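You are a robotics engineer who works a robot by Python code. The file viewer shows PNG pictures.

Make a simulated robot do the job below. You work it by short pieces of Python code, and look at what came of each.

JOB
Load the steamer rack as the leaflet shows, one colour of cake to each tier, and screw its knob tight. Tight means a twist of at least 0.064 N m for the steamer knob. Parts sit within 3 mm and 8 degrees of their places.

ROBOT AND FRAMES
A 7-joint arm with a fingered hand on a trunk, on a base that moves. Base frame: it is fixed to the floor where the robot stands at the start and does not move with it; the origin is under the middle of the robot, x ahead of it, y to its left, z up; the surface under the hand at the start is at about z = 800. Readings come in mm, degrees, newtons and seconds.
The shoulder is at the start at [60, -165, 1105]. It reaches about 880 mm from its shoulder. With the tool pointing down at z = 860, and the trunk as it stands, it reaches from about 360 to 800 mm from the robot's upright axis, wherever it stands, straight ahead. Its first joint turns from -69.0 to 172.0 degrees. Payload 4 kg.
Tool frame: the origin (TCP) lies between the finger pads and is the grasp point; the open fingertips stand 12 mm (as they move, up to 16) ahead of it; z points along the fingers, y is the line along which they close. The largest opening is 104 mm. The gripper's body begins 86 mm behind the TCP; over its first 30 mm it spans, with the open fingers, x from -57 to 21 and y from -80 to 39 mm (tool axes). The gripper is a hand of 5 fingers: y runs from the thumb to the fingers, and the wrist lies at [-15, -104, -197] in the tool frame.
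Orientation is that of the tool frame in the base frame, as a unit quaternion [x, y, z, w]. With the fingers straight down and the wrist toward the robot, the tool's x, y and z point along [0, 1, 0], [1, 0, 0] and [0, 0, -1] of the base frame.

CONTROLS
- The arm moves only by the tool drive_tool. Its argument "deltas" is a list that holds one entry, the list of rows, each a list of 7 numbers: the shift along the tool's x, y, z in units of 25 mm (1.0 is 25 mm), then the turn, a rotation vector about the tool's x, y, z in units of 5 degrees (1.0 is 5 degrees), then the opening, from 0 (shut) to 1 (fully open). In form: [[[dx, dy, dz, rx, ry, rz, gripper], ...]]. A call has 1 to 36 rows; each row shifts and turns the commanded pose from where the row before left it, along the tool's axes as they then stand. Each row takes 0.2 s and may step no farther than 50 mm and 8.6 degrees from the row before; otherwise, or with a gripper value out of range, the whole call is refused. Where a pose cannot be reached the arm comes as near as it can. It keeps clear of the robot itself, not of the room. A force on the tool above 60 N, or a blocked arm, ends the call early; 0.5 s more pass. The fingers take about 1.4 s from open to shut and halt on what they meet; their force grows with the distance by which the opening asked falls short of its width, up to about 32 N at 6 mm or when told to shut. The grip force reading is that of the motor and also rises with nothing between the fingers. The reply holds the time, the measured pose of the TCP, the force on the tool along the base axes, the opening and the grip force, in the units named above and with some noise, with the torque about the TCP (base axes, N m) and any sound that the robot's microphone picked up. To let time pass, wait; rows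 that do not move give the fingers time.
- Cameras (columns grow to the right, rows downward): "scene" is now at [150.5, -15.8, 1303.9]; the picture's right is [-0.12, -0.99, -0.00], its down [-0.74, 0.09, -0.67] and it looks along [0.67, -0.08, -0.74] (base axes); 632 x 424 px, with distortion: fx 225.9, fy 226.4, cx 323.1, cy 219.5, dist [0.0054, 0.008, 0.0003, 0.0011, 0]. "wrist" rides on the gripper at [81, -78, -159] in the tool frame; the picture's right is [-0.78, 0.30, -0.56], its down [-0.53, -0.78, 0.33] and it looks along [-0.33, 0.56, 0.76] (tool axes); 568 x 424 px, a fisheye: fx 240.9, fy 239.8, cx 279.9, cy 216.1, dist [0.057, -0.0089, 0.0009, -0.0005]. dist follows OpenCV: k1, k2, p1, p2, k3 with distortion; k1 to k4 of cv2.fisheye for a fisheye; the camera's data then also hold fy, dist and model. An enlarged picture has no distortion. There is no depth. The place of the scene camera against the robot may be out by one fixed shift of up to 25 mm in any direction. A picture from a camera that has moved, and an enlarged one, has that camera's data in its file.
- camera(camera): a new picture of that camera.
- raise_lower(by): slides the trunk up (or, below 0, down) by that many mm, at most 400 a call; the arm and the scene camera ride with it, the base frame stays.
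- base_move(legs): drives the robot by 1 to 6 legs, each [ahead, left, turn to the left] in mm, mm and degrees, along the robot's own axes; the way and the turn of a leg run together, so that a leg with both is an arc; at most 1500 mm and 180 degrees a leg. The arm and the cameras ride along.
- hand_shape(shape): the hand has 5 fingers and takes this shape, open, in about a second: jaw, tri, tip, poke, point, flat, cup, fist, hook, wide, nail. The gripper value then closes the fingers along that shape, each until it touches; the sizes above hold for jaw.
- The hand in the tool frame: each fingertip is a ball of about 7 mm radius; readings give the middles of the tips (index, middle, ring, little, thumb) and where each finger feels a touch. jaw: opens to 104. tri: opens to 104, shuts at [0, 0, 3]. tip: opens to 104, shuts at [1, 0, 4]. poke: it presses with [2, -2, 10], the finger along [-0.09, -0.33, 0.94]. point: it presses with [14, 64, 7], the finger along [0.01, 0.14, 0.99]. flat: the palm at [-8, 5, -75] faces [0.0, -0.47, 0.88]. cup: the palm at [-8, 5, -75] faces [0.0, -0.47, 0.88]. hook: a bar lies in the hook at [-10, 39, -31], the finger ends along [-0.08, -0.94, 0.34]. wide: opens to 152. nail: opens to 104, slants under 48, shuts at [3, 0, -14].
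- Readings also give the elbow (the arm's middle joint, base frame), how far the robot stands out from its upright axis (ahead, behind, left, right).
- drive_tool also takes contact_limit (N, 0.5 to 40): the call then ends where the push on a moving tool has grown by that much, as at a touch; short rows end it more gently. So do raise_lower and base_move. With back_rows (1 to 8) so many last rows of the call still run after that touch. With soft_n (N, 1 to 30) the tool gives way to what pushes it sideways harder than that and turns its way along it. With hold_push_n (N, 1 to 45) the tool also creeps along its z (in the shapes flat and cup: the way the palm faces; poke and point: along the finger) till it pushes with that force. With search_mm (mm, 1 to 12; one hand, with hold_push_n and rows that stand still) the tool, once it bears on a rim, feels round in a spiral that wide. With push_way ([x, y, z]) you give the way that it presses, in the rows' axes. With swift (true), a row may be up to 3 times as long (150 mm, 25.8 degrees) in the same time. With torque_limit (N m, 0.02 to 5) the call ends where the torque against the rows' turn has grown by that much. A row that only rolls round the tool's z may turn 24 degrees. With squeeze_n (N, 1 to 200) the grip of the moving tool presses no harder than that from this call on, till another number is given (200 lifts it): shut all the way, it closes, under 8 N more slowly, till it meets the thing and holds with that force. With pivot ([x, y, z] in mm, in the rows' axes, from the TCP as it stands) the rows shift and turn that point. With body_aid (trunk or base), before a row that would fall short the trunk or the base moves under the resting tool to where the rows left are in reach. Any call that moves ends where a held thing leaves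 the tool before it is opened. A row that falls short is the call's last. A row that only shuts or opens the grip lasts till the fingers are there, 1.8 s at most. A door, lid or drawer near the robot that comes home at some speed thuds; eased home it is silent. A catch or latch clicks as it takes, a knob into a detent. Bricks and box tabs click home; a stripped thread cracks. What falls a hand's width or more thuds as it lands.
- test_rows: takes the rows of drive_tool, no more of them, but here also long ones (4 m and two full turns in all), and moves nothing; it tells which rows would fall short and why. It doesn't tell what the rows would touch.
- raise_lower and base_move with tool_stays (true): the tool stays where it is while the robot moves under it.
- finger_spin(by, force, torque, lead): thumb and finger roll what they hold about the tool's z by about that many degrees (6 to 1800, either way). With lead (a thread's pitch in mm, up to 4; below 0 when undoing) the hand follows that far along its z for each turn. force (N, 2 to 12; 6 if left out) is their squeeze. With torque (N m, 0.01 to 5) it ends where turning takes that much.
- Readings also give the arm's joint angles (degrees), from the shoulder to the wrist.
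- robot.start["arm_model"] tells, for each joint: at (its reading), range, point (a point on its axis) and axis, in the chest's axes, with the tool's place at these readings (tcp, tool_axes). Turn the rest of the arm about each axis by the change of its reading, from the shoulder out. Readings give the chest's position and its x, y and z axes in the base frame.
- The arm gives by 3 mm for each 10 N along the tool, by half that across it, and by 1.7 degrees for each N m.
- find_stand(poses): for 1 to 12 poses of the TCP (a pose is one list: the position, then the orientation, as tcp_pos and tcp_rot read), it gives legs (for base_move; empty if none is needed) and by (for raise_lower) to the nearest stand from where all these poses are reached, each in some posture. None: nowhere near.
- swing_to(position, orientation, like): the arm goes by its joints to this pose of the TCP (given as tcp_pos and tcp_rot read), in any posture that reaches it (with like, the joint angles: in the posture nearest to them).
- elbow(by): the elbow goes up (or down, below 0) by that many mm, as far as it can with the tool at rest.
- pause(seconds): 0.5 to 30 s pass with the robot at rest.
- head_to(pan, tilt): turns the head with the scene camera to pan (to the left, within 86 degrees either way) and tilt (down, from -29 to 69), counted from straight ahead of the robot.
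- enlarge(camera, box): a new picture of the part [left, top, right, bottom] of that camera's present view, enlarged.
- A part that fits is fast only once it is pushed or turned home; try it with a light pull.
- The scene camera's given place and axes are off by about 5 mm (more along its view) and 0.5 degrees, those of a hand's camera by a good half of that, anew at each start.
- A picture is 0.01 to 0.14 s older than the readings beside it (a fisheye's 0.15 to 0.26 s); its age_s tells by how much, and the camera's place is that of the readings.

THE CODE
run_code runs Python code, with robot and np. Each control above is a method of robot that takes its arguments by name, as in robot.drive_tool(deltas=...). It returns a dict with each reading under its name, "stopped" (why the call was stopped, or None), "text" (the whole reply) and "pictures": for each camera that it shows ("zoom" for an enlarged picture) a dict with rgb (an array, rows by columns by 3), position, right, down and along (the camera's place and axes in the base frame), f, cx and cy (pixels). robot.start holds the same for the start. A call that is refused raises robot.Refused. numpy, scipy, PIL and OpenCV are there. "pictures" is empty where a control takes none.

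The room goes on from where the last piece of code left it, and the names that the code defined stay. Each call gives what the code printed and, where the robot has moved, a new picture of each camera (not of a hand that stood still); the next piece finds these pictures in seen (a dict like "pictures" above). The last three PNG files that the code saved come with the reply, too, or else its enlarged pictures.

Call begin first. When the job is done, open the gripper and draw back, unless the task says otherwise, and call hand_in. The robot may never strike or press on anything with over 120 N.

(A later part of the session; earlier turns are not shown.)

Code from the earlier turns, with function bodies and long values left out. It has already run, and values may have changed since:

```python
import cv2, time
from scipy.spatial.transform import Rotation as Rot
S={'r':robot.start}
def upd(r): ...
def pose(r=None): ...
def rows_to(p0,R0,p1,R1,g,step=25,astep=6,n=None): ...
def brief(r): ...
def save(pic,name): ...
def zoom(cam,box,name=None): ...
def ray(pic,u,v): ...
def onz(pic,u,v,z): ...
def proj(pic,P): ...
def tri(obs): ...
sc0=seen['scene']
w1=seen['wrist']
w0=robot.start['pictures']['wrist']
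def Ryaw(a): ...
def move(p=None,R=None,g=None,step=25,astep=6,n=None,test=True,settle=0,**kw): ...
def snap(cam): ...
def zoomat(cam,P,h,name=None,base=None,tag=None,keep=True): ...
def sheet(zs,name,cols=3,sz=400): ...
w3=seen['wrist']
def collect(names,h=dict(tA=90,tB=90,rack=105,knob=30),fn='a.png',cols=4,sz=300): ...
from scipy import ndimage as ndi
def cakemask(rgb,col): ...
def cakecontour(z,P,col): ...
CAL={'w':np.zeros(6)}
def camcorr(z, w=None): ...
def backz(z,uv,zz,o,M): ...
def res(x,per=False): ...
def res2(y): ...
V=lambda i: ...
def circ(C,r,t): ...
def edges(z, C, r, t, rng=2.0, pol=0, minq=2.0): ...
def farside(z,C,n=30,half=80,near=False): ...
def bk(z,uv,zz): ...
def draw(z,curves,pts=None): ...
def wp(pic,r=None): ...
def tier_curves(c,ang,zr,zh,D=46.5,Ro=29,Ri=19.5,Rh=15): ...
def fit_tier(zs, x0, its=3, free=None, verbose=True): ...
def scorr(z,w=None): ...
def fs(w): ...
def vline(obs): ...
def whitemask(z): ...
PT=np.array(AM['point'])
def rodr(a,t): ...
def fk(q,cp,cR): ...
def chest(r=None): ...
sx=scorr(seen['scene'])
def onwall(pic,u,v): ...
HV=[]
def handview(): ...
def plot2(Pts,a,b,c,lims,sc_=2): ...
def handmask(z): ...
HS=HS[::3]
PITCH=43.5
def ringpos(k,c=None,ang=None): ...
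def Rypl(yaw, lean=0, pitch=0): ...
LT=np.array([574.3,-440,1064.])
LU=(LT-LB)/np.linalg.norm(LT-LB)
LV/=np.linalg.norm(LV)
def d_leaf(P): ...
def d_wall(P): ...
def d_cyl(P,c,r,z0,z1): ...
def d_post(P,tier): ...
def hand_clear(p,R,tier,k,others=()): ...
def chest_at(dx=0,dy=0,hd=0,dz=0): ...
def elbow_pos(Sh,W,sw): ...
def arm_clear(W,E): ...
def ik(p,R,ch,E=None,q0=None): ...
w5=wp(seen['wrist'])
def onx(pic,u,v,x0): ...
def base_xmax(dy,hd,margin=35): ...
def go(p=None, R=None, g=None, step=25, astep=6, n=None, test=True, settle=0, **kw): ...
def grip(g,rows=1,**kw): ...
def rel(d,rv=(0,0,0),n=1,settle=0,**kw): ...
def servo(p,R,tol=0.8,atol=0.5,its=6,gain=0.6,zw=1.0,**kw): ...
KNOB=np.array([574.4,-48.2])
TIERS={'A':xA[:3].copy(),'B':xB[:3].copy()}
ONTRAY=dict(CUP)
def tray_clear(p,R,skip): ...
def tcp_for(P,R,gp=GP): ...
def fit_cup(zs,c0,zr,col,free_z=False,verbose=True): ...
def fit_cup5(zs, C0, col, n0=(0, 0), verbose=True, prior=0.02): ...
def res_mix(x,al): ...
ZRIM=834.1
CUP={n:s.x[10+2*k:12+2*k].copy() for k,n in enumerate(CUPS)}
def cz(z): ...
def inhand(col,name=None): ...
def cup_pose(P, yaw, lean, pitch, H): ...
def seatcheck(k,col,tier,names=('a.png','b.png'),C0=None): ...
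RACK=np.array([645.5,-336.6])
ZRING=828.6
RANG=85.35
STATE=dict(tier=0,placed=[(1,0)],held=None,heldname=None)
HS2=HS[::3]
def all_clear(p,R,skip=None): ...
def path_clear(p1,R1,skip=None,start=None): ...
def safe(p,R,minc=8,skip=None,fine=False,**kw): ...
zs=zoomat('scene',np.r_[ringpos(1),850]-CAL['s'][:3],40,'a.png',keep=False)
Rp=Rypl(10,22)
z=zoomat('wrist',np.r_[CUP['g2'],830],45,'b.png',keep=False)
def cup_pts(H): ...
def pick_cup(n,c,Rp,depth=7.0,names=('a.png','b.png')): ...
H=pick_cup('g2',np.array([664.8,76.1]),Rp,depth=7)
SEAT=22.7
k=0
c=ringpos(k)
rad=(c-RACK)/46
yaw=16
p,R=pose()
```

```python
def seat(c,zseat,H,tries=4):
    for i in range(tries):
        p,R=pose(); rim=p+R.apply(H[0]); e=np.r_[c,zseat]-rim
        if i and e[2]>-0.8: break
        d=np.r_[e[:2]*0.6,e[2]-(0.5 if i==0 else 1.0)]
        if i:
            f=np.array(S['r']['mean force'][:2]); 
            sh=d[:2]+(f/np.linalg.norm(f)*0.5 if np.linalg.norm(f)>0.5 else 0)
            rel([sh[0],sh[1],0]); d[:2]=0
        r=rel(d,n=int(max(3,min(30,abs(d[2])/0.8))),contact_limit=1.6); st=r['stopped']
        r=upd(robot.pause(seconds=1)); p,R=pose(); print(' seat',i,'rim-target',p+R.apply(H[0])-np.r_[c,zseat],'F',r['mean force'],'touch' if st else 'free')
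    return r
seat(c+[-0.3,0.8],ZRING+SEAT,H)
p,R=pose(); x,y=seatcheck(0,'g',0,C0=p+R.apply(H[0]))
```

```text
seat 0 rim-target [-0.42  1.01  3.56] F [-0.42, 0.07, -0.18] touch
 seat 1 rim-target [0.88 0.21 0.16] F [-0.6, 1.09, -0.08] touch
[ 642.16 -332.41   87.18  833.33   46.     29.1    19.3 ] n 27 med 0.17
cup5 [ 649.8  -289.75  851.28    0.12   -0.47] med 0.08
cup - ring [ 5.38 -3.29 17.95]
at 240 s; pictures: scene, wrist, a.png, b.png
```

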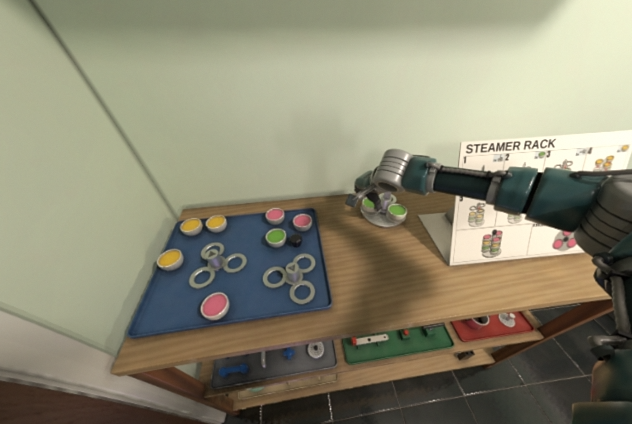

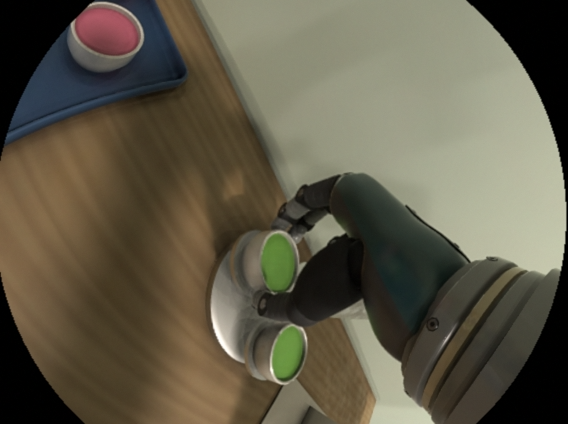

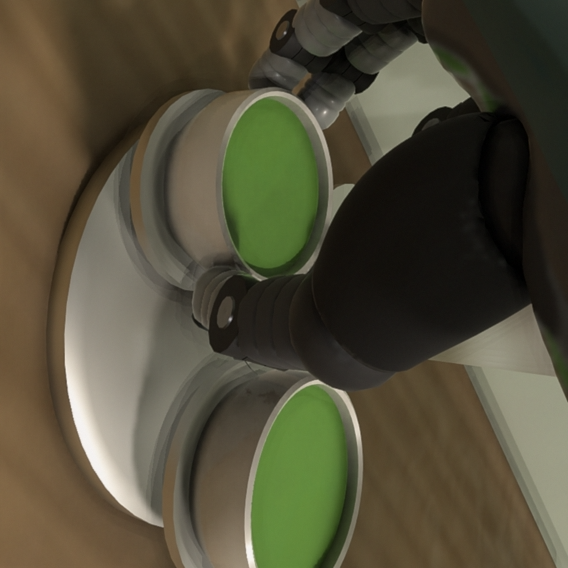

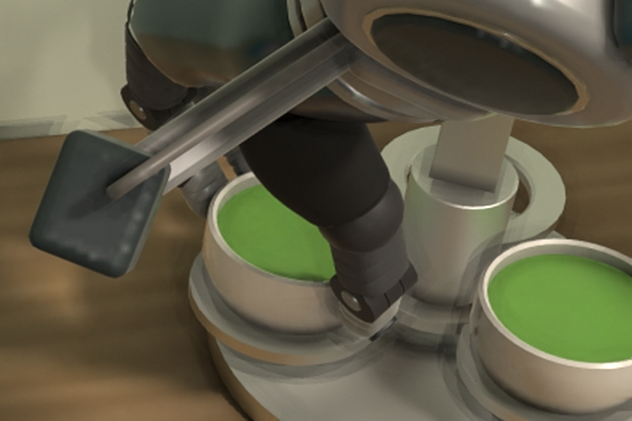

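```python
def release(k,tier,g=0.6,out=0.0):
    r=grip(g,2); print(brief(r),r.get('touch'))
    STATE['held']=None; rad=np.r_[(ringpos(k)-RACK)/46,0]
    r=rel(np.array([0,0,22])+rad*out,n=5,contact_limit=3); print(brief(r))
    if r['stopped']: raise RuntimeError('stopped')
    STATE['placed'].append((k,tier))
release(0,0,out=5)
p,R=pose(); safe(p+[0,30,35],R,minc=6)
safe([590,-150,980],Rypl(0,5))
def scene_cups(items,name='a.png'):
    zs=zoomat('scene',np.r_[RACK,ZRING+PITCH*items[0][1]+25]-CAL['s'][:3],80,name,keep=False)
    for k,t,col in items: 
        x=fit_cup5([zs],np.r_[ringpos(k),ZRING+PITCH*t+SEAT],col,prior=0.3)
    return zs
safe([520,-240,1000],Rypl(-45,0))
upd(robot.pause(seconds=0.5))
scene_cups([(0,0,'g'),(1,0,'g')])
z=zoomat('wrist',np.r_[RACK,850],90,'b.png',keep=False)
for k in (0,1): fit_cup5([z],np.r_[ringpos(k),ZRING+SEAT],'g',prior=0.1); print(ringpos(k))
```

```text
t 241.3 pos [ 649.6 -289.4  848.7] F [-0.4  0.2  0.5] T [ 0.01 -0.01 -0.03] w 62.8 gf 0.0 stop None None
t 242.7 pos [ 650.2 -284.3  870. ] F [ 0.4  0.1 -0.4] T [0.01 0.   0.01] w 62.8 gf 0.2 stop None
clear (17.2, 'cup00') t 243.6 pos [ 651.5 -253.7  903.3] F [-0.5  0.3  0.6] T [ 0.01  0.01 -0.02] w 63.0 gf 0.1 stop None  q [99.1, 52.9, -104.0, 95.6, 57.4, -58.4, 32.0] E [279.7, -427.8, 1129.4]
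clear (50.6, 'cup00') t 245.3 pos [ 588.2 -150.3  985.7] F [ 0.2 -0.4 -0.1] T [0.01 0.   0.03] w 63.0 gf 0.1 stop None  q [107.0, 48.1, -97.7, 106.2, 67.9, -76.1, 59.9] E [288.8, -405.2, 1168.6]
clear (103.9, 'post') t 247.4 pos [ 521.7 -240.8  996.7] F [ 0.   0.8 -1.4] T [ 0.01  0.01 -0.02] w 63.0 gf 0.0 stop None  q [109.6, 56.5, -97.3, 115.8, 66.8, -101.0, 99.2] E [252.6, -438.7, 1168.6]
cup5 [ 650.61 -290.15  851.35    0.36    0.67] med 0.17
cup5 [ 604.04 -354.2   851.64    0.32    1.23] med 0.13
cup5 [ 650.3  -291.2   851.55    0.14    0.93] med 0.07
[ 649.23 -290.75]
cup5 [ 604.42 -356.72  849.55   -0.29    0.84] med 0.1
[ 603.93 -356.29]
at 248 s; pictures: scene, wrist, a.png, b.png
```

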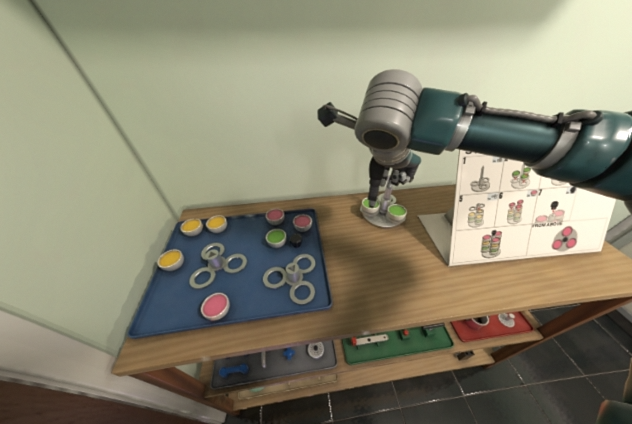

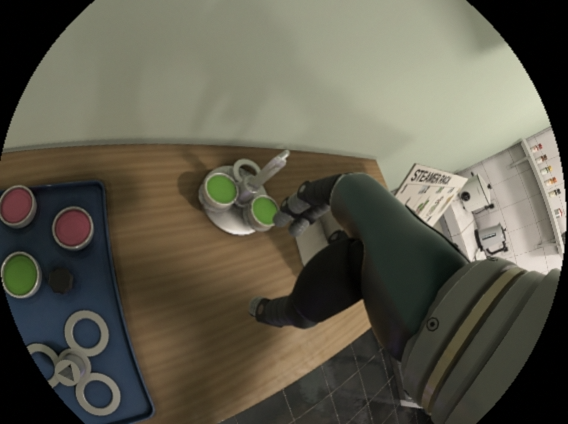

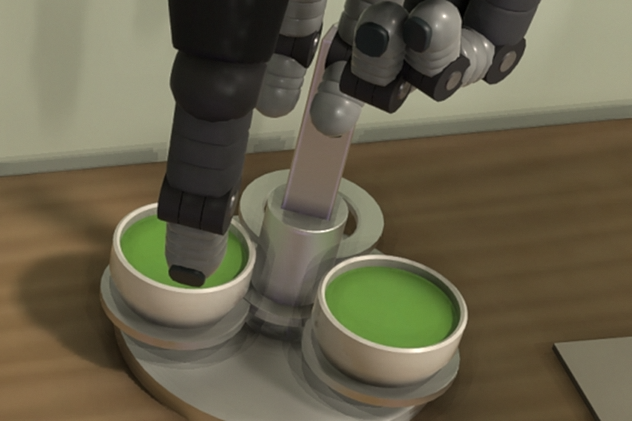

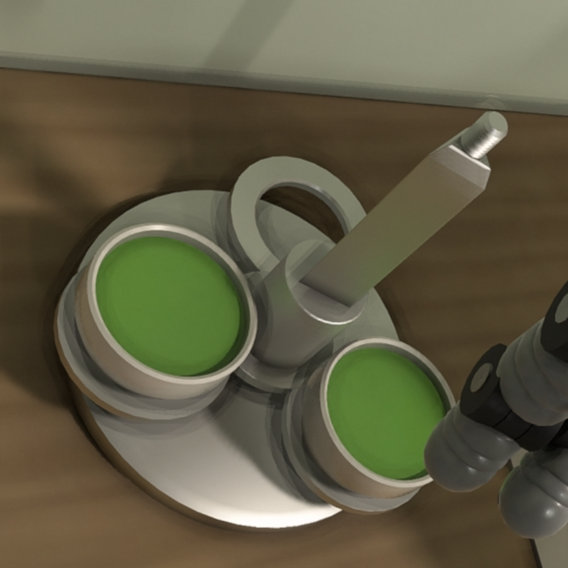

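```python
za=zoomat('wrist',[574,-440,1064],45,keep=False)
zb=zoomat('scene',np.array([574,-440,1064])-CAL['s'][:3],45,keep=False)
safe([480,-330,1100],Rypl(-45,0)); upd(robot.pause(seconds=0.5))
zc=zoomat('wrist',[574,-440,1064],45,keep=False)
zd=zoomat('scene',np.array([574,-440,1064])-CAL['s'][:3],45,keep=False)
sheet([draw(cz(z),[np.array([LT-LU*40,LT,LT+LV*40])]) for z in (za,zc,zb,zd)],'a.png',2,568)
# room corner from dark line in old views
def darkline(pic,C,zs):
    L=cv2.GaussianBlur(pic['rgb'].astype(np.float32).mean(2),(0,0),0.8); out=[]
    for zz in zs:
        d=np.array(C)-np.array(pic['position'][:2]); n=np.array([-d[1],d[0]])/np.linalg.norm(d)
        ss=np.linspace(-45,45,91); Q=np.c_[C+np.outer(ss,n),np.full(91,zz)]; q=proj(pic,Q)
        if q.min()<2 or q[:,0].max()>L.shape[1]-3 or q[:,1].max()>L.shape[0]-3: continue
        pr=ndi.map_coordinates(L,[q[:,1],q[:,0]],order=1); pr=pr-ndi.gaussian_filter1d(pr,10)
        out.append(q[np.argmin(pr)])
    return out
ob=[]
for nm,pic in [('w0',w0),('w1',w1),('w3',w3),('w5',w5),('sc0',scorr(sc0)),('sx',sx)]:
    pts=darkline(pic,np.array([825,345]),[850,880,910,940]); ob+=[(pic,*q) for q in pts]; print(nm,np.array(pts).round(0).tolist())
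print(vline(ob))
```

```text
clear (91.4, 'leaf') t 249.6 pos [ 479.2 -331.8 1098.7] F [ 0.7  0.9 -0.8] T [ 0.    0.   -0.01] w 63.0 gf 0.1 stop None  q [121.5, 68.5, -91.6, 113.1, 72.7, -108.5, 80.1] E [184.4, -474.3, 1179.6]
w0 [[105.0, 38.0], [106.0, 28.0], [107.0, 17.0], [109.0, 6.0]]
w1 [[205.0, 92.0], [210.0, 84.0], [214.0, 74.0], [219.0, 65.0]]
w3 [[336.0, 113.0], [343.0, 107.0], [351.0, 100.0], [358.0, 94.0]]
w5 [[212.0, 35.0], [215.0, 28.0], [219.0, 21.0], [223.0, 13.0]]
sc0 [[186.0, 174.0], [189.0, 164.0], [160.0, 163.0], [154.0, 154.0]]
sx [[139.0, 296.0], [136.0, 288.0], [132.0, 280.0], [128.0, 271.0]]
(array([809.71, 338.43]), array([  5.02,   4.05,   3.08,   4.06,   3.71,   4.68,   3.71,   3.71,   3.93,   3.93,   3.94,   3.94,   1.67,  -0.29,   0.69,   0.69,   3.7 ,
        25.21, -42.21, -42.21,   1.42,   2.4 ,   1.42,   1.42]))
at 250 s; pictures: scene, wrist, a.png
```

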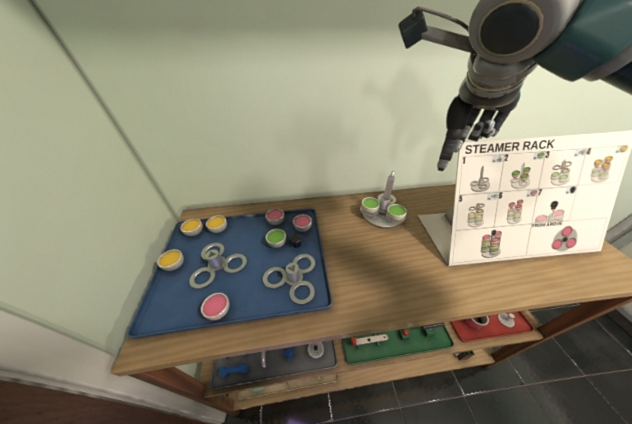

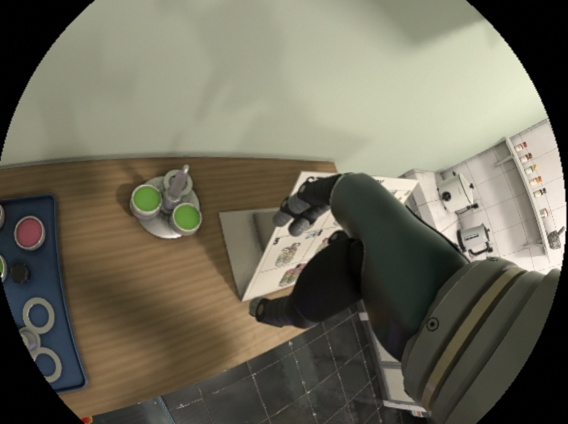

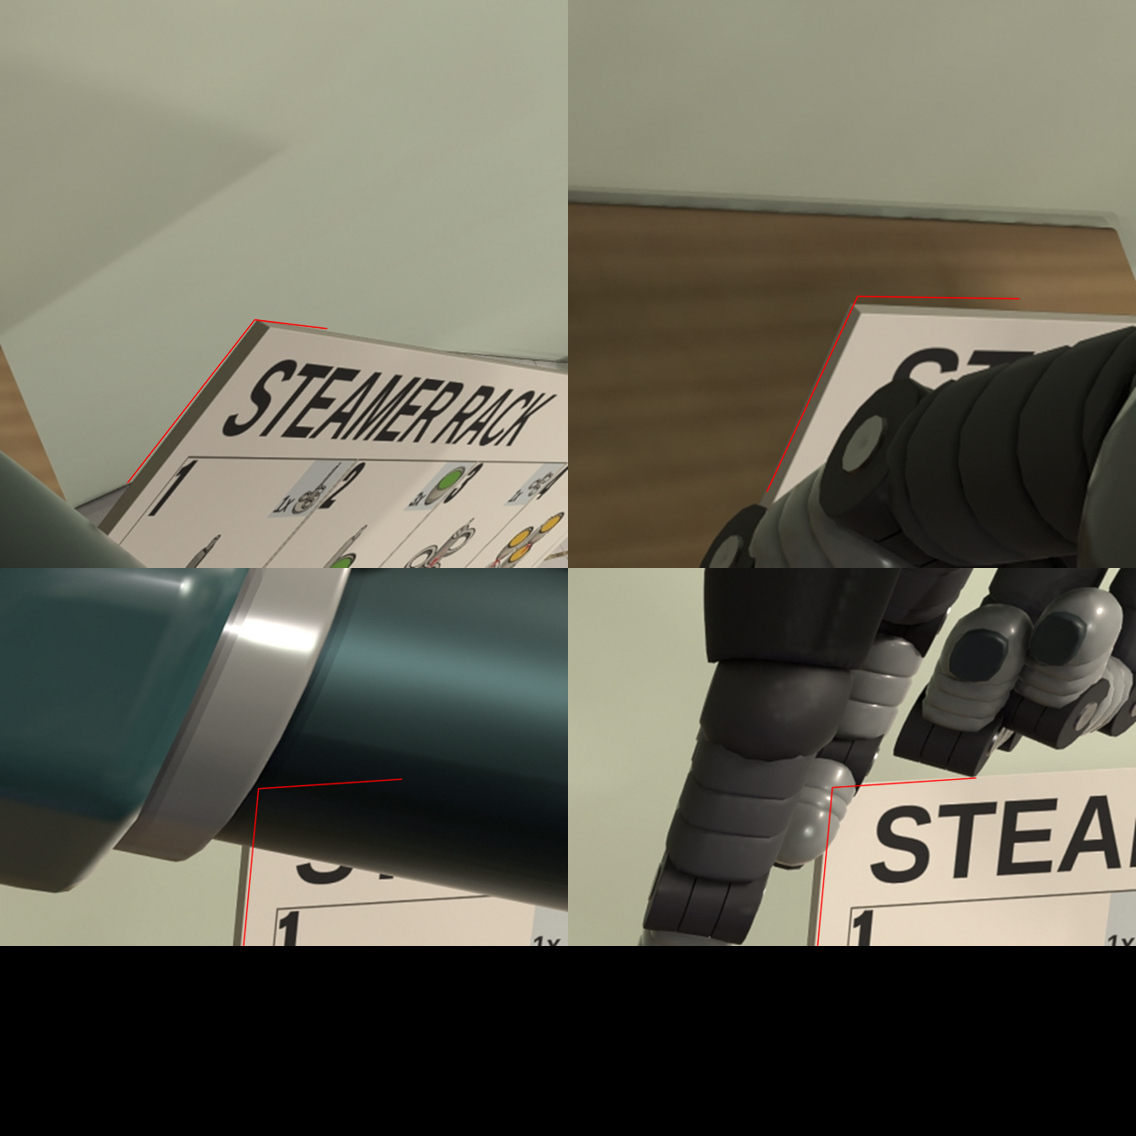

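```python
print(vline([o for o in ob if o[0]['f']>230 or o[0] is sx])[0])
for z in HV:
    zz=cz(z); m=handmask(z); P,A,tp,tR,Fs=fk(z['q'],*z['chest']); p,R=z['tcp']
    W=p+R.apply([-15,-104,-197]); E=P[3]+(W-P[5]); u=(E-W)/np.linalg.norm(E-W)
    out=[]
    for s_ in range(20,200,20):
        C=W+u*s_; n=np.cross(u,C-zz['position']); n/=np.linalg.norm(n); n*=np.sign(n[2]); rr=[]
        for sg in (1,-1):
            q=np.round(proj(zz,C+np.outer(np.arange(90),n*sg))).astype(int)
            ok=(q[:,0]>=0)&(q[:,0]<m.shape[1])&(q[:,1]>=0)&(q[:,1]<m.shape[0])
            v=np.ones(90,bool); v[ok]=m[q[ok,1],q[ok,0]]; rr.append(int(np.argmin(v)) if not v.all() else -1)
        out.append('%d:%d/%d'%(s_,*rr))
    print(' '.join(out))
```

```text
[809.6  334.66]
20:29/47 40:34/52 60:38/29 80:40/26 100:30/21 120:31/25 140:31/22 160:35/21 180:-1/22
20:30/-1 40:34/36 60:37/28 80:35/25 100:27/21 120:27/21 140:27/20 160:32/19 180:37/22
20:33/-1 40:37/-1 60:39/27 80:36/21 100:32/19 120:30/18 140:30/17 160:31/16 180:41/20
20:32/27 40:33/24 60:37/30 80:46/25 100:35/19 120:-1/18 140:-1/39 160:-1/-1 180:-1/-1
20:42/47 40:35/30 60:39/30 80:-1/23 100:36/19 120:30/18 140:-1/17 160:-1/-1 180:-1/-1
20:42/-1 40:35/-1 60:43/31 80:-1/24 100:34/19 120:36/18 140:-1/17 160:-1/16 180:-1/41
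20:44/67 40:35/76 60:46/-1 80:42/28 100:36/18 120:38/17 140:-1/15 160:-1/14 180:-1/19
at 250 s; pictures: none, as the robot has not moved
```

```python
print(' '.join('%d:%d%s'%(yaw,*tray_clear(np.r_[CUP['g3'],ZRIM-3.5],Rypl(yaw,-4,3),'g3')) for yaw in range(-60,131,5)))
Rp=Rypl(-32,-4,3)
safe([540,-60,980],Rp,g=0.63)
safe(tcp_for(np.r_[CUP['g3'],868],Rp),Rp,fine=True,tol=1.5)
z=zoomat('wrist',np.r_[CUP['g3'],830],45,'b.png',keep=False); x=fit_cup([z],CUP['g3'],ZRIM,'g'); print(CUP['g3'])
```

```text
-60:2p3 -55:1p3 -50:2p3 -45:3p3 -40:5p3 -35:7p3 -30:9p3 -25:8p2 -20:7p2 -15:6p2 -10:3p2 -5:1p2 0:0p2 5:0p2 10:0p2 15:1p2 20:3p2 25:4p2 30:7p2 35:9knob 40:5knob 45:2knob 50:-1knob 55:-3knob 60:-5knob 65:-5knob 70:-5knob 75:-5knob 80:-4knob 85:-3knob 90:-1knob 95:1knob 100:4knob 105:8knob 110:11knob 115:14knob 120:17knob 125:18p3 130:19p3
clear (93.2, 'leaf') t 253.0 pos [539.4 -56.9 981. ] F [ 0.6  0.2 -0.5] T [-0.05 -0.02  0.  ] w 65.9 gf 0.1 stop None  q [106.5, 33.6, -95.0, 110.1, 70.6, -95.8, 107.2] E [342.2, -335.9, 1183.2]
clear (28.8, 'g3') t 258.2 pos [591.8   3.5 870.3] F [ 0.5  0.  -0.5] T [0.01 0.   0.05] w 65.9 gf 0.0 stop None (array([-0.02,  0.16, -1.2 ]), 0.34, 3) q [94.4, 20.4, -101.5, 94.7, 59.5, -87.1, 110.8] E [384.1, -266.5, 1130.8]
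cup [592.4   3.2 834.1] med 0.1
[592.05   3.48]
at 258 s; pictures: scene, wrist, b.png
```

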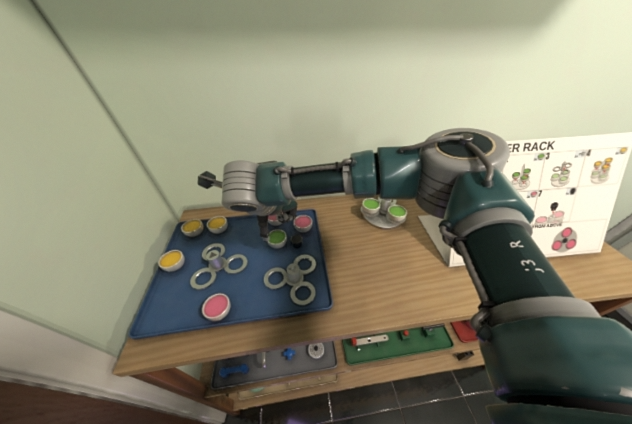

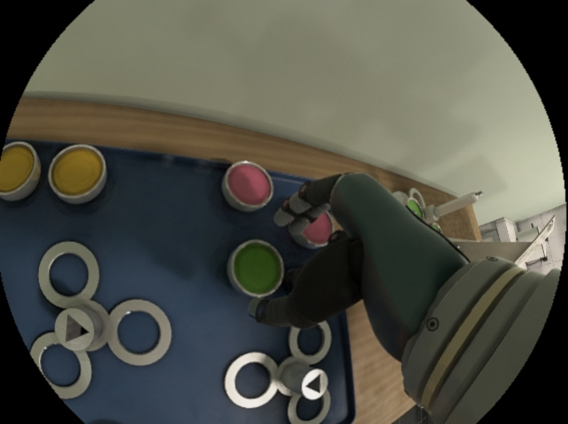

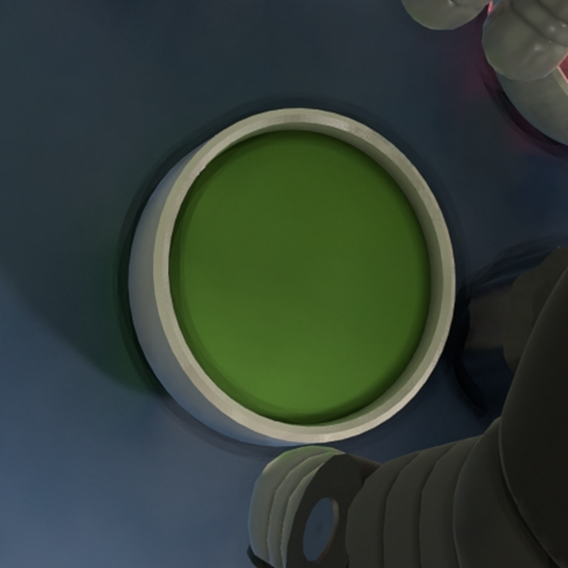

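```python
Rp=Rypl(-28,-4,3)
servo(tcp_for(np.r_[CUP['g3'],862],Rp),Rp,tol=1.5)
H=pick_cup('g3',np.array([592.3,3.3]),Rp,depth=7)
```

```text
t 261.5 pos [590.5   1.3 849.3] F [-0.1 -0.7  0.3] T [0.03 0.   0.01] w 65.9 gf 0.1 stop None
t 269.9 pos [591.8   2.8 831.2] F [ 0.5 -0.2 -0.1] T [-0.02 -0.03 -0.02] w 65.9 gf 0.0 stop None (array([-0.28, -0.34,  0.6 ]), 0.09, 6)
cup [592.22   2.31 834.1 ] med 0.07
t 271.7 pos [591.8   2.7 831.1] F [ 0.9 -0.2 -0.3] T [ 0.01 -0.01  0.01] w 47.5 gf 5.8 stop None [[9.0, 30.3, 4.5], [-9.5, 31.2, 4.0], [-24.6, -6.9, -61.9], [-36.6, -7.7, -67.5], [0.5, -32.6, 3.0]] [[8.1, 24.6, 4.0], [-6.0, 26.1, 3.9], None, None, [0.9, -26.4, 3.3]]
t 273.2 pos [588.8   3.2 861.2] F [-1.4  0.4  0.4] T [-0.01  0.    0.  ] w 47.6 gf 6.1 stop None
t 274.0 pos [591.3   3.7 892.2] F [0.2 0.7 0.1] T [0.02 0.01 0.02] w 47.6 gf 6.1 stop None
cup5 [591.31   4.35 895.42   0.24   0.42] med 0.07
in hand [ 0.59 -0.7  -3.35] [ 0.08 -0.05 -1.  ]
[[8.1, 25.8, 3.7], [-6.8, 24.1, 4.3], None, None, [1.4, -27.9, 3.1]] [0.24, -0.05, -0.46]
at 275 s; pictures: scene, wrist, a.png, b.png
```

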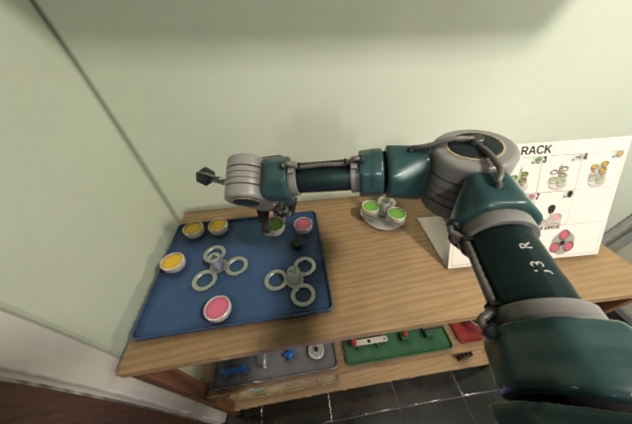

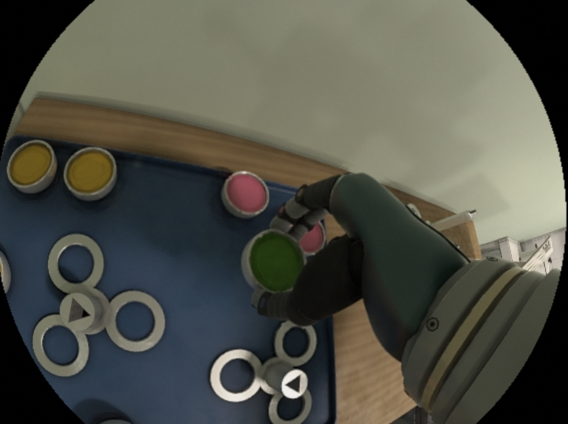

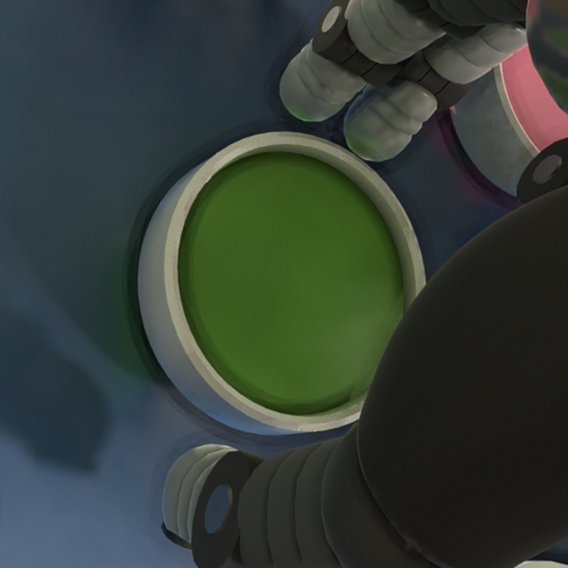

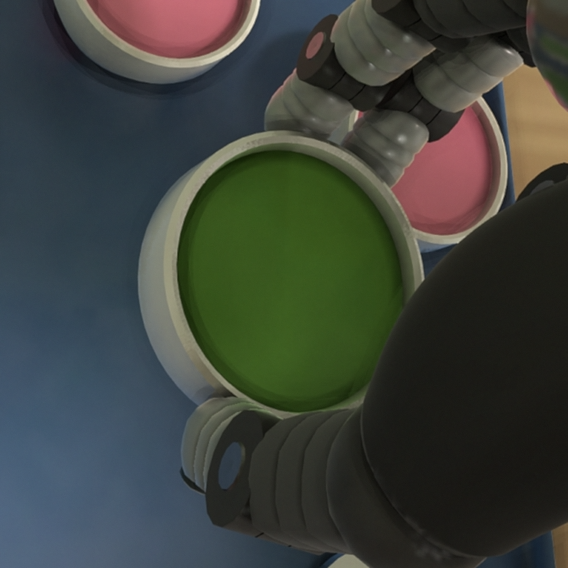

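```python
Rb=cup_pose([0,0,0],72,-4,3,H)[1]
safe([560,60,920],Rypl(20,-4,3))
safe([570,70,920],Rb)
r=upd(robot.raise_lower(by=150)); print(brief(r),r['elbow'],r['chest position'])
r=upd(robot.base_move(legs=[[0,-250,0]])); print(r['text'])
r=upd(robot.head_to(pan=0,tilt=60))
```

```text
clear (42.9, 'knob') t 277.2 pos [558.9  57.9 919.1] F [-1.2 -0.7 -0.3] T [-0.02  0.   -0.01] w 47.8 gf 5.9 stop None  q [94.1, 26.8, -94.2, 101.3, 65.6, -65.7, 62.6] E [369.9, -301.9, 1134.5]
clear (72.8, 'B') t 279.5 pos [570.4  71.8 921.3] F [ 1.2  1.  -0.1] T [0.01 0.   0.03] w 47.4 gf 6.3 stop None  q [86.7, 23.9, -84.5, 81.9, 99.3, -61.7, -15.8] E [376.5, -283.2, 1104.7]
t 281.8 pos [ 572.9   71.4 1069.3] F [-0.6 -0.4  0.2] T [-0.04  0.   -0.01] w 47.5 gf 5.5 stop None [380.5, -287.6, 1252.5] [5.1, -3.1, 1270.8]
t: 284.4
tcp_pos: [571.1, -181.8, 1070.8]
tcp_rot: [0.154, 0.987, -0.019, -0.041]
ft_force: [-0.2, -0.7, -0.1]
torque: [0.0, 0.01, -0.01]
grip_width: 47.6
grasp_force: 6.6
shape: tri
fingertips: [[9.3, 30.1, 3.9], [-8.4, 30.2, 3.5], [-26.5, -4.7, -66.2], [-37.1, -6.0, -70.1], [1.1, -33.1, 2.6]]
touch: [[7.1, 24.8, 4.4], [-6.4, 26.4, 4.3], -, -, [1.0, -27.8, 3.4]]
joint angles: [86.2, 23.9, -84.0, 81.6, 99.1, -62.1, -16.4]
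elbow: [376.9, -535.6, 1253.4]
trunk travel left (down, up): [-766.0, 144.0]
robot x, y, heading: [-1.9, -252.4, -0.4]
stands out: [645.0, 240.0, 240.0, 357.0]
chest position: [3.7, -253.1, 1271.0]
chest axes: [[1.0, -0.0035, -0.0033], [0.0035, 1.0, 0.002], [0.0033, -0.002, 1.0]]
head pan, tilt: [-12.1, 45.0]
at 286 s; pictures: scene, wrist
```

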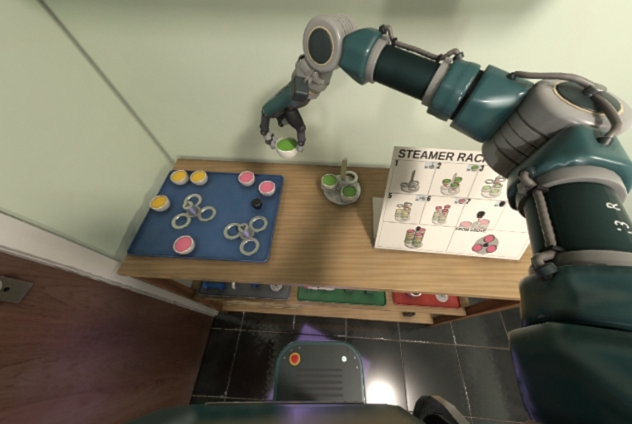

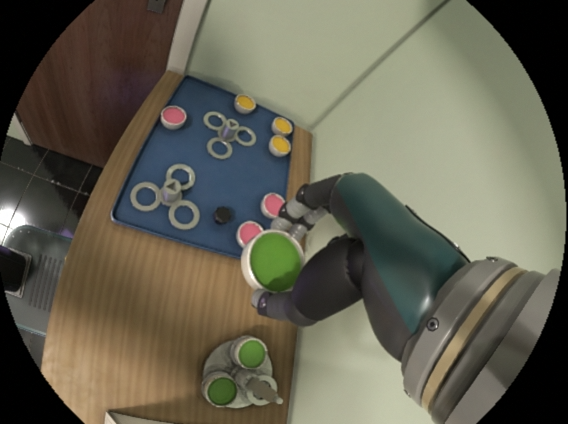

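```python
sg=scorr(seen['scene'])
print('base front',onz(sg,320,341,230),'low shelf',onz(sg,330,317,90),onz(sg,330,317,150),'mid shelf',onz(sg,330,308,450),'top',onz(sg,330,289,800))
gap=onz(sg,330,317,150)[0]-(-1.9+240); print('gap',gap)
if gap>65:
    r=upd(robot.base_move(legs=[[40,0,0]])); print(r['text'])
r=upd(robot.head_to(pan=-12,tilt=48))
```

```text
base front [ 195.52 -253.65  230.  ] low shelf [ 316.78 -307.63   90.  ] [ 309.44 -305.7   150.  ] mid shelf [ 307.03 -296.78  450.  ] top [ 301.93 -286.31  800.  ]
gap 71.33527563895532
t: 287.2
tcp_pos: [610.5, -180.6, 1070.3]
tcp_rot: [0.154, 0.987, -0.019, -0.041]
ft_force: [-0.2, 0.2, -0.2]
torque: [-0.01, 0.0, 0.0]
grip_width: 47.6
grasp_force: 6.2
shape: tri
fingertips: [[9.3, 30.1, 3.9], [-8.4, 30.2, 3.5], [-26.5, -4.7, -66.2], [-37.1, -6.0, -70.1], [1.1, -33.1, 2.6]]
touch: [[7.2, 25.3, 3.8], [-6.4, 25.5, 3.7], -, -, [1.2, -27.7, 3.2]]
joint angles: [86.2, 23.8, -84.0, 81.6, 99.1, -62.1, -16.3]
elbow: [415.9, -534.2, 1252.4]
trunk travel left (down, up): [-766.0, 144.0]
robot x, y, heading: [36.8, -250.3, -0.2]
stands out: [644.0, 240.0, 240.0, 356.0]
chest position: [45.0, -253.2, 1271.1]
chest axes: [[1.0, -0.0036, -0.0033], [0.0036, 1.0, 0.0016], [0.0033, -0.0016, 1.0]]
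head pan, tilt: [0.0, 60.0]
at 288 s; pictures: scene, wrist
```

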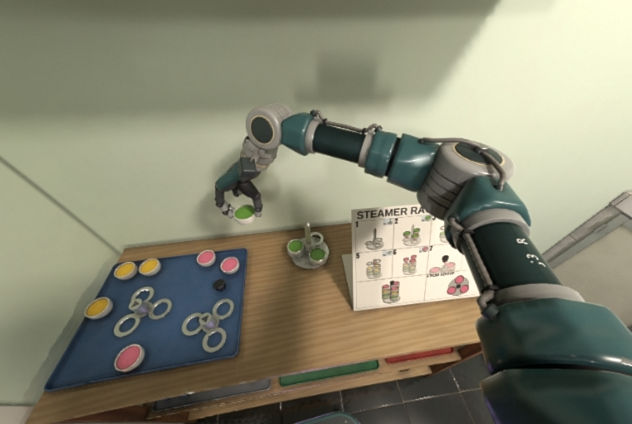

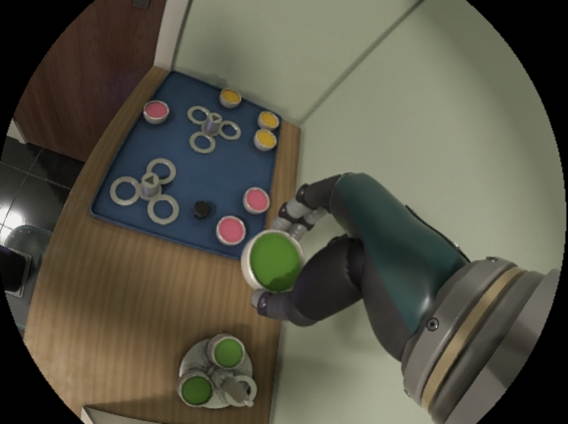

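```python
z=zoomat('wrist',np.r_[RACK,850],90,'a.png',keep=False)
for k in (0,1): fit_cup([z],ringpos(k),ZRING+SEAT,'g'); print(ringpos(k))
c=ringpos(2); rad=(c-RACK)/46
def fore_now():
    p,R=pose(); W=p+R.apply([-15,-104,-197]); return round(arm_clear(W,np.array(S['r']['elbow'])),1)
safe(*cup_pose(np.r_[c+rad*2,1030],72,-4,3,H)); print(fore_now())
ch=chest(); Sh=ch[0]+ch[1]@PT[1]
p,R=cup_pose(np.r_[c,ZRING+SEAT],72,-4,3,H); W=p+R.apply([-15,-104,-197]); print(np.linalg.norm(W-Sh),hand_clear(p,R,0,2,[0,1]))
for sw in (-20,0,20,40,60):
    E=elbow_pos(Sh,W,sw); q,e,E2=ik(p,R,ch,E); print(sw,E,round(arm_clear(W,E)),q,round(e,2),E2)
print(robot.test_rows(deltas=[rows_to(*pose(),p,R,0,step=20)])['text'])
```

```text
cup [ 649.53 -289.07  851.3 ] med 0.16
[ 649.23 -290.75]
cup [ 603.04 -352.82  851.3 ] med 0.16
[ 603.93 -356.29]
clear (10.5, 'wall') t 290.8 pos [ 685.3 -364.8 1025.6] F [-1.2  0.2 -0.1] T [-0.03 -0.01 -0.02] w 47.6 gf 5.6 stop None  q [79.5, 33.7, -77.5, 62.2, 106.6, -71.0, -47.8] E [390.4, -591.3, 1224.2]
120.2
626.9378354927437 {'post': 20.0, 'wall': 12.2, 'leaf': 22.6, 'cup0': 14.2, 'cup1': 45.6, 'wwall': 17.0, 'wleaf': 55.1}
-20 [ 440.22 -405.69 1248.99] 13 [  83.26   20.08 -132.39   43.87  164.    -47.05  -82.05] 0.48 [ 420.75 -519.46 1221.09]
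0 [ 439.71 -441.67 1254.91] 14 [  83.29   20.13 -132.39   44.    164.    -46.95  -82.05] 0.33 [ 420.68 -519.78 1221.3 ]
20 [ 434.67 -477.3  1248.99] 13 [  83.31   20.18 -132.38   44.08  164.    -46.89  -82.07] 0.18 [ 420.61 -520.05 1221.4 ]
40 [ 425.72 -508.28 1231.97] 9 [  83.3    20.22 -132.35   44.12  164.    -46.86  -82.09] 0.06 [ 420.54 -520.25 1221.39]
60 [ 413.94 -530.88 1205.89] 4 [  79.9    22.59 -120.99   44.13  150.48  -48.48  -76.88] 0.0 [ 413.84 -531.36 1206.22]
every row is in reach
fingertips at the last pose, as now bent (base frame): [[684.0, -330.0, 844.0], [700.0, -335.0, 843.0], [712.0, -372.0, 913.0], [723.0, -377.0, 916.0], [672.0, -392.0, 848.0]]
at 291 s; pictures: scene, wrist, a.png
```

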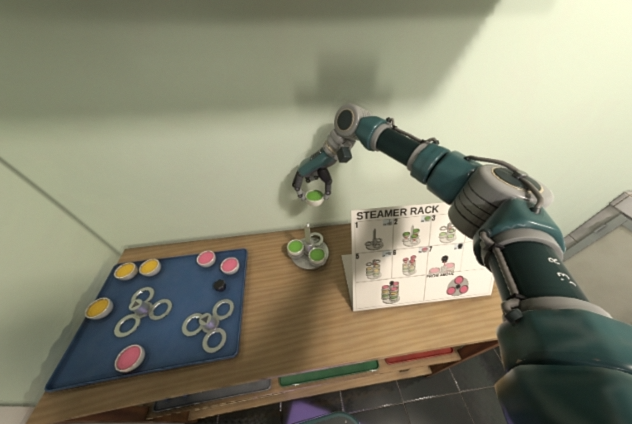

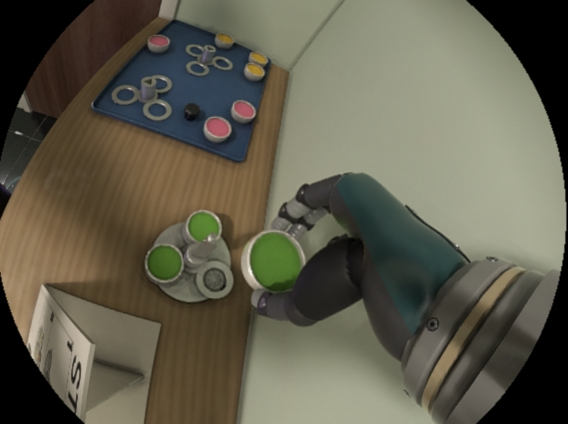

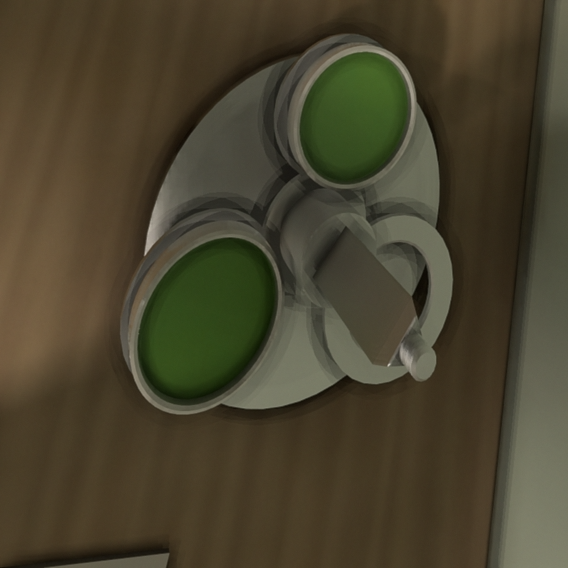

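```python
def swivel():
    ch=chest(); Sh=ch[0]+ch[1]@PT[1]; p,R=pose(); W=p+R.apply([-15,-104,-197]); u=(W-Sh)/np.linalg.norm(W-Sh)
    up=np.array([0,0,1.])-u*u[2]; up/=np.linalg.norm(up); rt=np.cross(u,up); e=np.array(S['r']['elbow'])-Sh
    return round(np.degrees(np.arctan2(e@rt,e@up)))
print(swivel())
r=upd(robot.elbow(by=60)); print(brief(r),r['joint angles'],r['elbow'],swivel())
safe(*cup_pose(np.r_[c+rad*2,960],72,-4,3,H),minc=7,step=12,contact_limit=4); print(fore_now(),swivel())
safe(*cup_pose(np.r_[c+rad*2,915],72,-4,3,H),minc=7,step=10,contact_limit=4); print(fore_now(),swivel())
upd(robot.pause(seconds=0.5))
z=zoomat('wrist',np.r_[RACK,850],90,'a.png',keep=False)
for k in (0,1): fit_cup([z],ringpos(k),ZRING+SEAT,'g'); print(ringpos(k))
fit_tier([cz(z)],np.r_[RACK,RANG,ZRING,46,29.1,19.3],free=[0,1])
zs=zoomat('scene',np.array([620,-440,1060])-CAL['s'][:3],160,'b.png',keep=False)
```

```text
99
t 292.2 pos [ 686.7 -366.2 1025.9] F [-0.1 -0.7  0.1] T [0.04 0.   0.01] w 47.3 gf 6.3 stop None [89.3, 33.3, -101.8, 61.1, 125.6, -60.0, -54.4] [391.2, -585.1, 1291.1] 78
clear (9.2, 'wall') t 296.0 pos [ 685.  -361.7  958.4] F [-0.2  0.1 -1.1] T [0.04 0.01 0.01] w 47.1 gf 5.5 stop None  q [82.9, 31.1, -102.2, 57.5, 125.7, -55.5, -58.8] E [394.6, -577.1, 1251.6]
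78.6 79
clear (10.4, 'post') t 298.4 pos [ 685.4 -361.1  912.6] F [ 0.1 -0.2 -0.3] T [-0.02  0.01  0.02] w 47.1 gf 6.4 stop None  q [77.4, 28.7, -100.3, 52.4, 125.1, -53.8, -62.4] E [395.3, -561.5, 1223.4]
40.5 80
cup [ 649.57 -288.    851.3 ] med 0.24
[ 649.23 -290.75]
cup [ 603.   -352.54  851.3 ] med 0.17
[ 603.93 -356.29]
[ 645.25 -335.5    85.35  828.6    46.     29.1    19.3 ] n 78 med 0.49
at 299 s; pictures: scene, wrist, a.png, b.png
```

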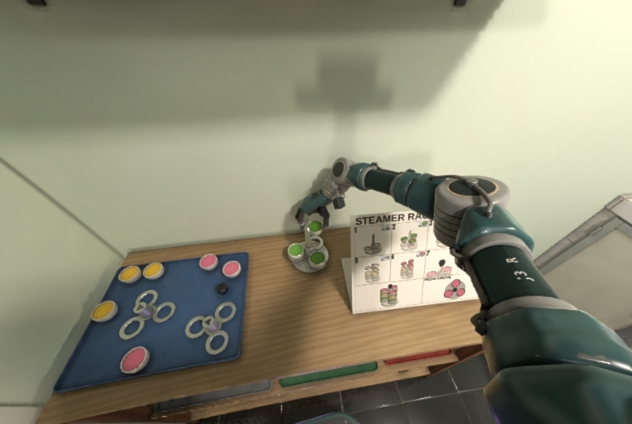

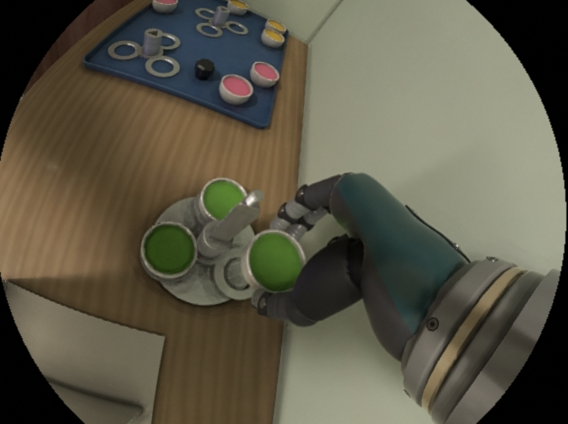

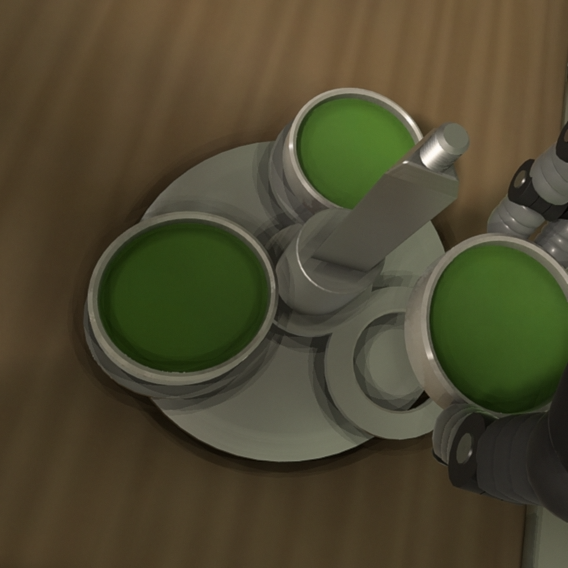

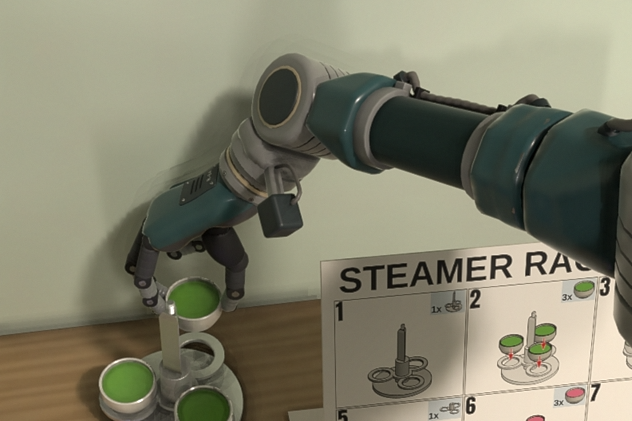

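```python
x=fit_tier([cz(z)],np.r_[645.3,-333.5,RANG,ZRING,46,29.1,19.3],free=[0,1,2])
save(dict(rgb=draw(cz(z),tier_curves(x[:2],x[2],ZRING,868.3,46,29.1,19.3))),'a.png')
print(S['r']['chest position'],S['r']['trunk travel left (down, up)'])
RACK=np.array([645.2,-333.6]); c=ringpos(2); rad=(c-RACK)/46
for yaw in (72,76):
  p,R=cup_pose(np.r_[c,ZRING+SEAT],yaw,-4,3,H); W=p+R.apply([-15,-104,-197]); print(yaw,hand_clear(p,R,0,2,[0,1]))
  for dz in (-100,-70,-40,0):
    ch=chest(); ch=(ch[0]+[0,0,dz],ch[1]); Sh=ch[0]+ch[1]@PT[1]; o=[]
    for sw in (30,45,60,80):
        E=elbow_pos(Sh,W,sw); q,e,E2=ik(p,R,ch,E); o.append('sw%d c%d j3 %d j5 %d'%(sw,arm_clear(W,E2),q[2],q[4]))
    print(dz,round(np.linalg.norm(W-Sh)),o)
```

```text
[ 645.53 -333.76   85.02  828.6    46.     29.1    19.3 ] n 74 med 0.28
[45.8, -253.1, 1293.9] [-790.0, 120.0]
72 {'post': 20.0, 'wall': 12.7, 'leaf': 24.0, 'cup0': 14.2, 'cup1': 45.6, 'wwall': 17.4, 'wleaf': 54.6}
-100 601 ['sw30 c5 j3 -136 j5 163', 'sw45 c5 j3 -136 j5 163', 'sw60 c-2 j3 -123 j5 147', 'sw80 c-17 j3 -100 j5 124']
-70 609 ['sw30 c6 j3 -135 j5 163', 'sw45 c6 j3 -135 j5 163', 'sw60 c0 j3 -122 j5 148', 'sw80 c-14 j3 -100 j5 125']
-40 618 ['sw30 c7 j3 -133 j5 163', 'sw45 c7 j3 -133 j5 163', 'sw60 c3 j3 -121 j5 149', 'sw80 c-10 j3 -99 j5 125']
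0 632 ['sw30 c7 j3 -131 j5 163', 'sw45 c7 j3 -131 j5 163', 'sw60 c4 j3 -120 j5 151', 'sw80 c-5 j3 -99 j5 128']
76 {'post': 19.0, 'wall': 13.3, 'leaf': 24.2, 'cup0': 11.3, 'cup1': 48.0, 'wwall': 10.6, 'wleaf': 61.4}
-100 607 ['sw30 c6 j3 -135 j5 163', 'sw45 c6 j3 -135 j5 163', 'sw60 c0 j3 -122 j5 148', 'sw80 c-17 j3 -100 j5 126']
-70 615 ['sw30 c8 j3 -134 j5 163', 'sw45 c8 j3 -134 j5 163', 'sw60 c1 j3 -122 j5 149', 'sw80 c-12 j3 -99 j5 126']
-40 624 ['sw30 c10 j3 -133 j5 163', 'sw45 c10 j3 -133 j5 163', 'sw60 c4 j3 -121 j5 150', 'sw80 c-8 j3 -99 j5 127']
0 639 ['sw30 c10 j3 -130 j5 163', 'sw45 c10 j3 -130 j5 163', 'sw60 c6 j3 -120 j5 152', 'sw80 c-3 j3 -99 j5 129']
at 299 s; pictures: a.png
```

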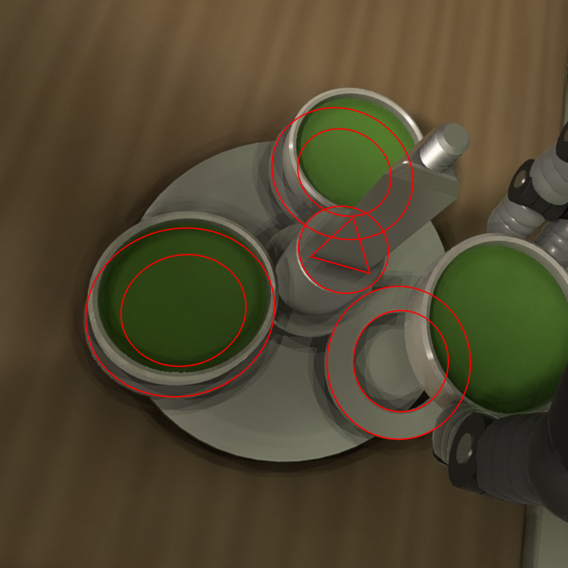

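```python
RACK=np.array([645.4,-333.7]); RANG=85.2; c=ringpos(2)
safe(*cup_pose(np.r_[c+rad*1.5,912],76,-4,3,H),minc=6,contact_limit=4)
r=upd(robot.elbow(by=40)); print(brief(r),r['joint angles'],r['elbow'],swivel(),r['chest position'],fore_now())
safe(*cup_pose(np.r_[c+rad*1.5,885],76,-4,3,H),minc=4,step=6,contact_limit=3); print(fore_now(),swivel(),S['r']['chest position'])
zs=zoomat('scene',np.array([620,-440,1060])-CAL['s'][:3],130,'b.png',keep=False)
```

```text
clear (9.2, 'wwall') t 299.6 pos [ 684.9 -361.3  907.2] F [ 0.4  0.2 -0.7] T [ 0.03 -0.01  0.01] w 47.1 gf 5.6 stop None  q [76.2, 27.2, -98.7, 49.1, 125.7, -57.0, -68.4] E [401.7, -554.2, 1213.7]
t 300.6 pos [ 685.  -361.6  908.8] F [ 0.1  0.  -0.2] T [-0.01  0.    0.03] w 46.9 gf 6.0 stop None [84.3, 23.8, -121.8, 48.0, 150.1, -51.3, -77.3] [411.6, -537.9, 1255.1] 60 [43.4, -252.4, 1298.7] 48.6
clear (8.0, 'post') t 302.2 pos [ 683.5 -360.8  879. ] F [-0.7 -0.2 -0.6] T [-0.01 -0.01  0.01] w 47.0 gf 5.7 stop None  q [78.5, 23.2, -113.4, 44.1, 141.7, -53.0, -76.1] E [409.7, -534.6, 1224.6]
24.7 67 [45.1, -253.1, 1296.6]
at 302 s; pictures: scene, wrist, b.png
```

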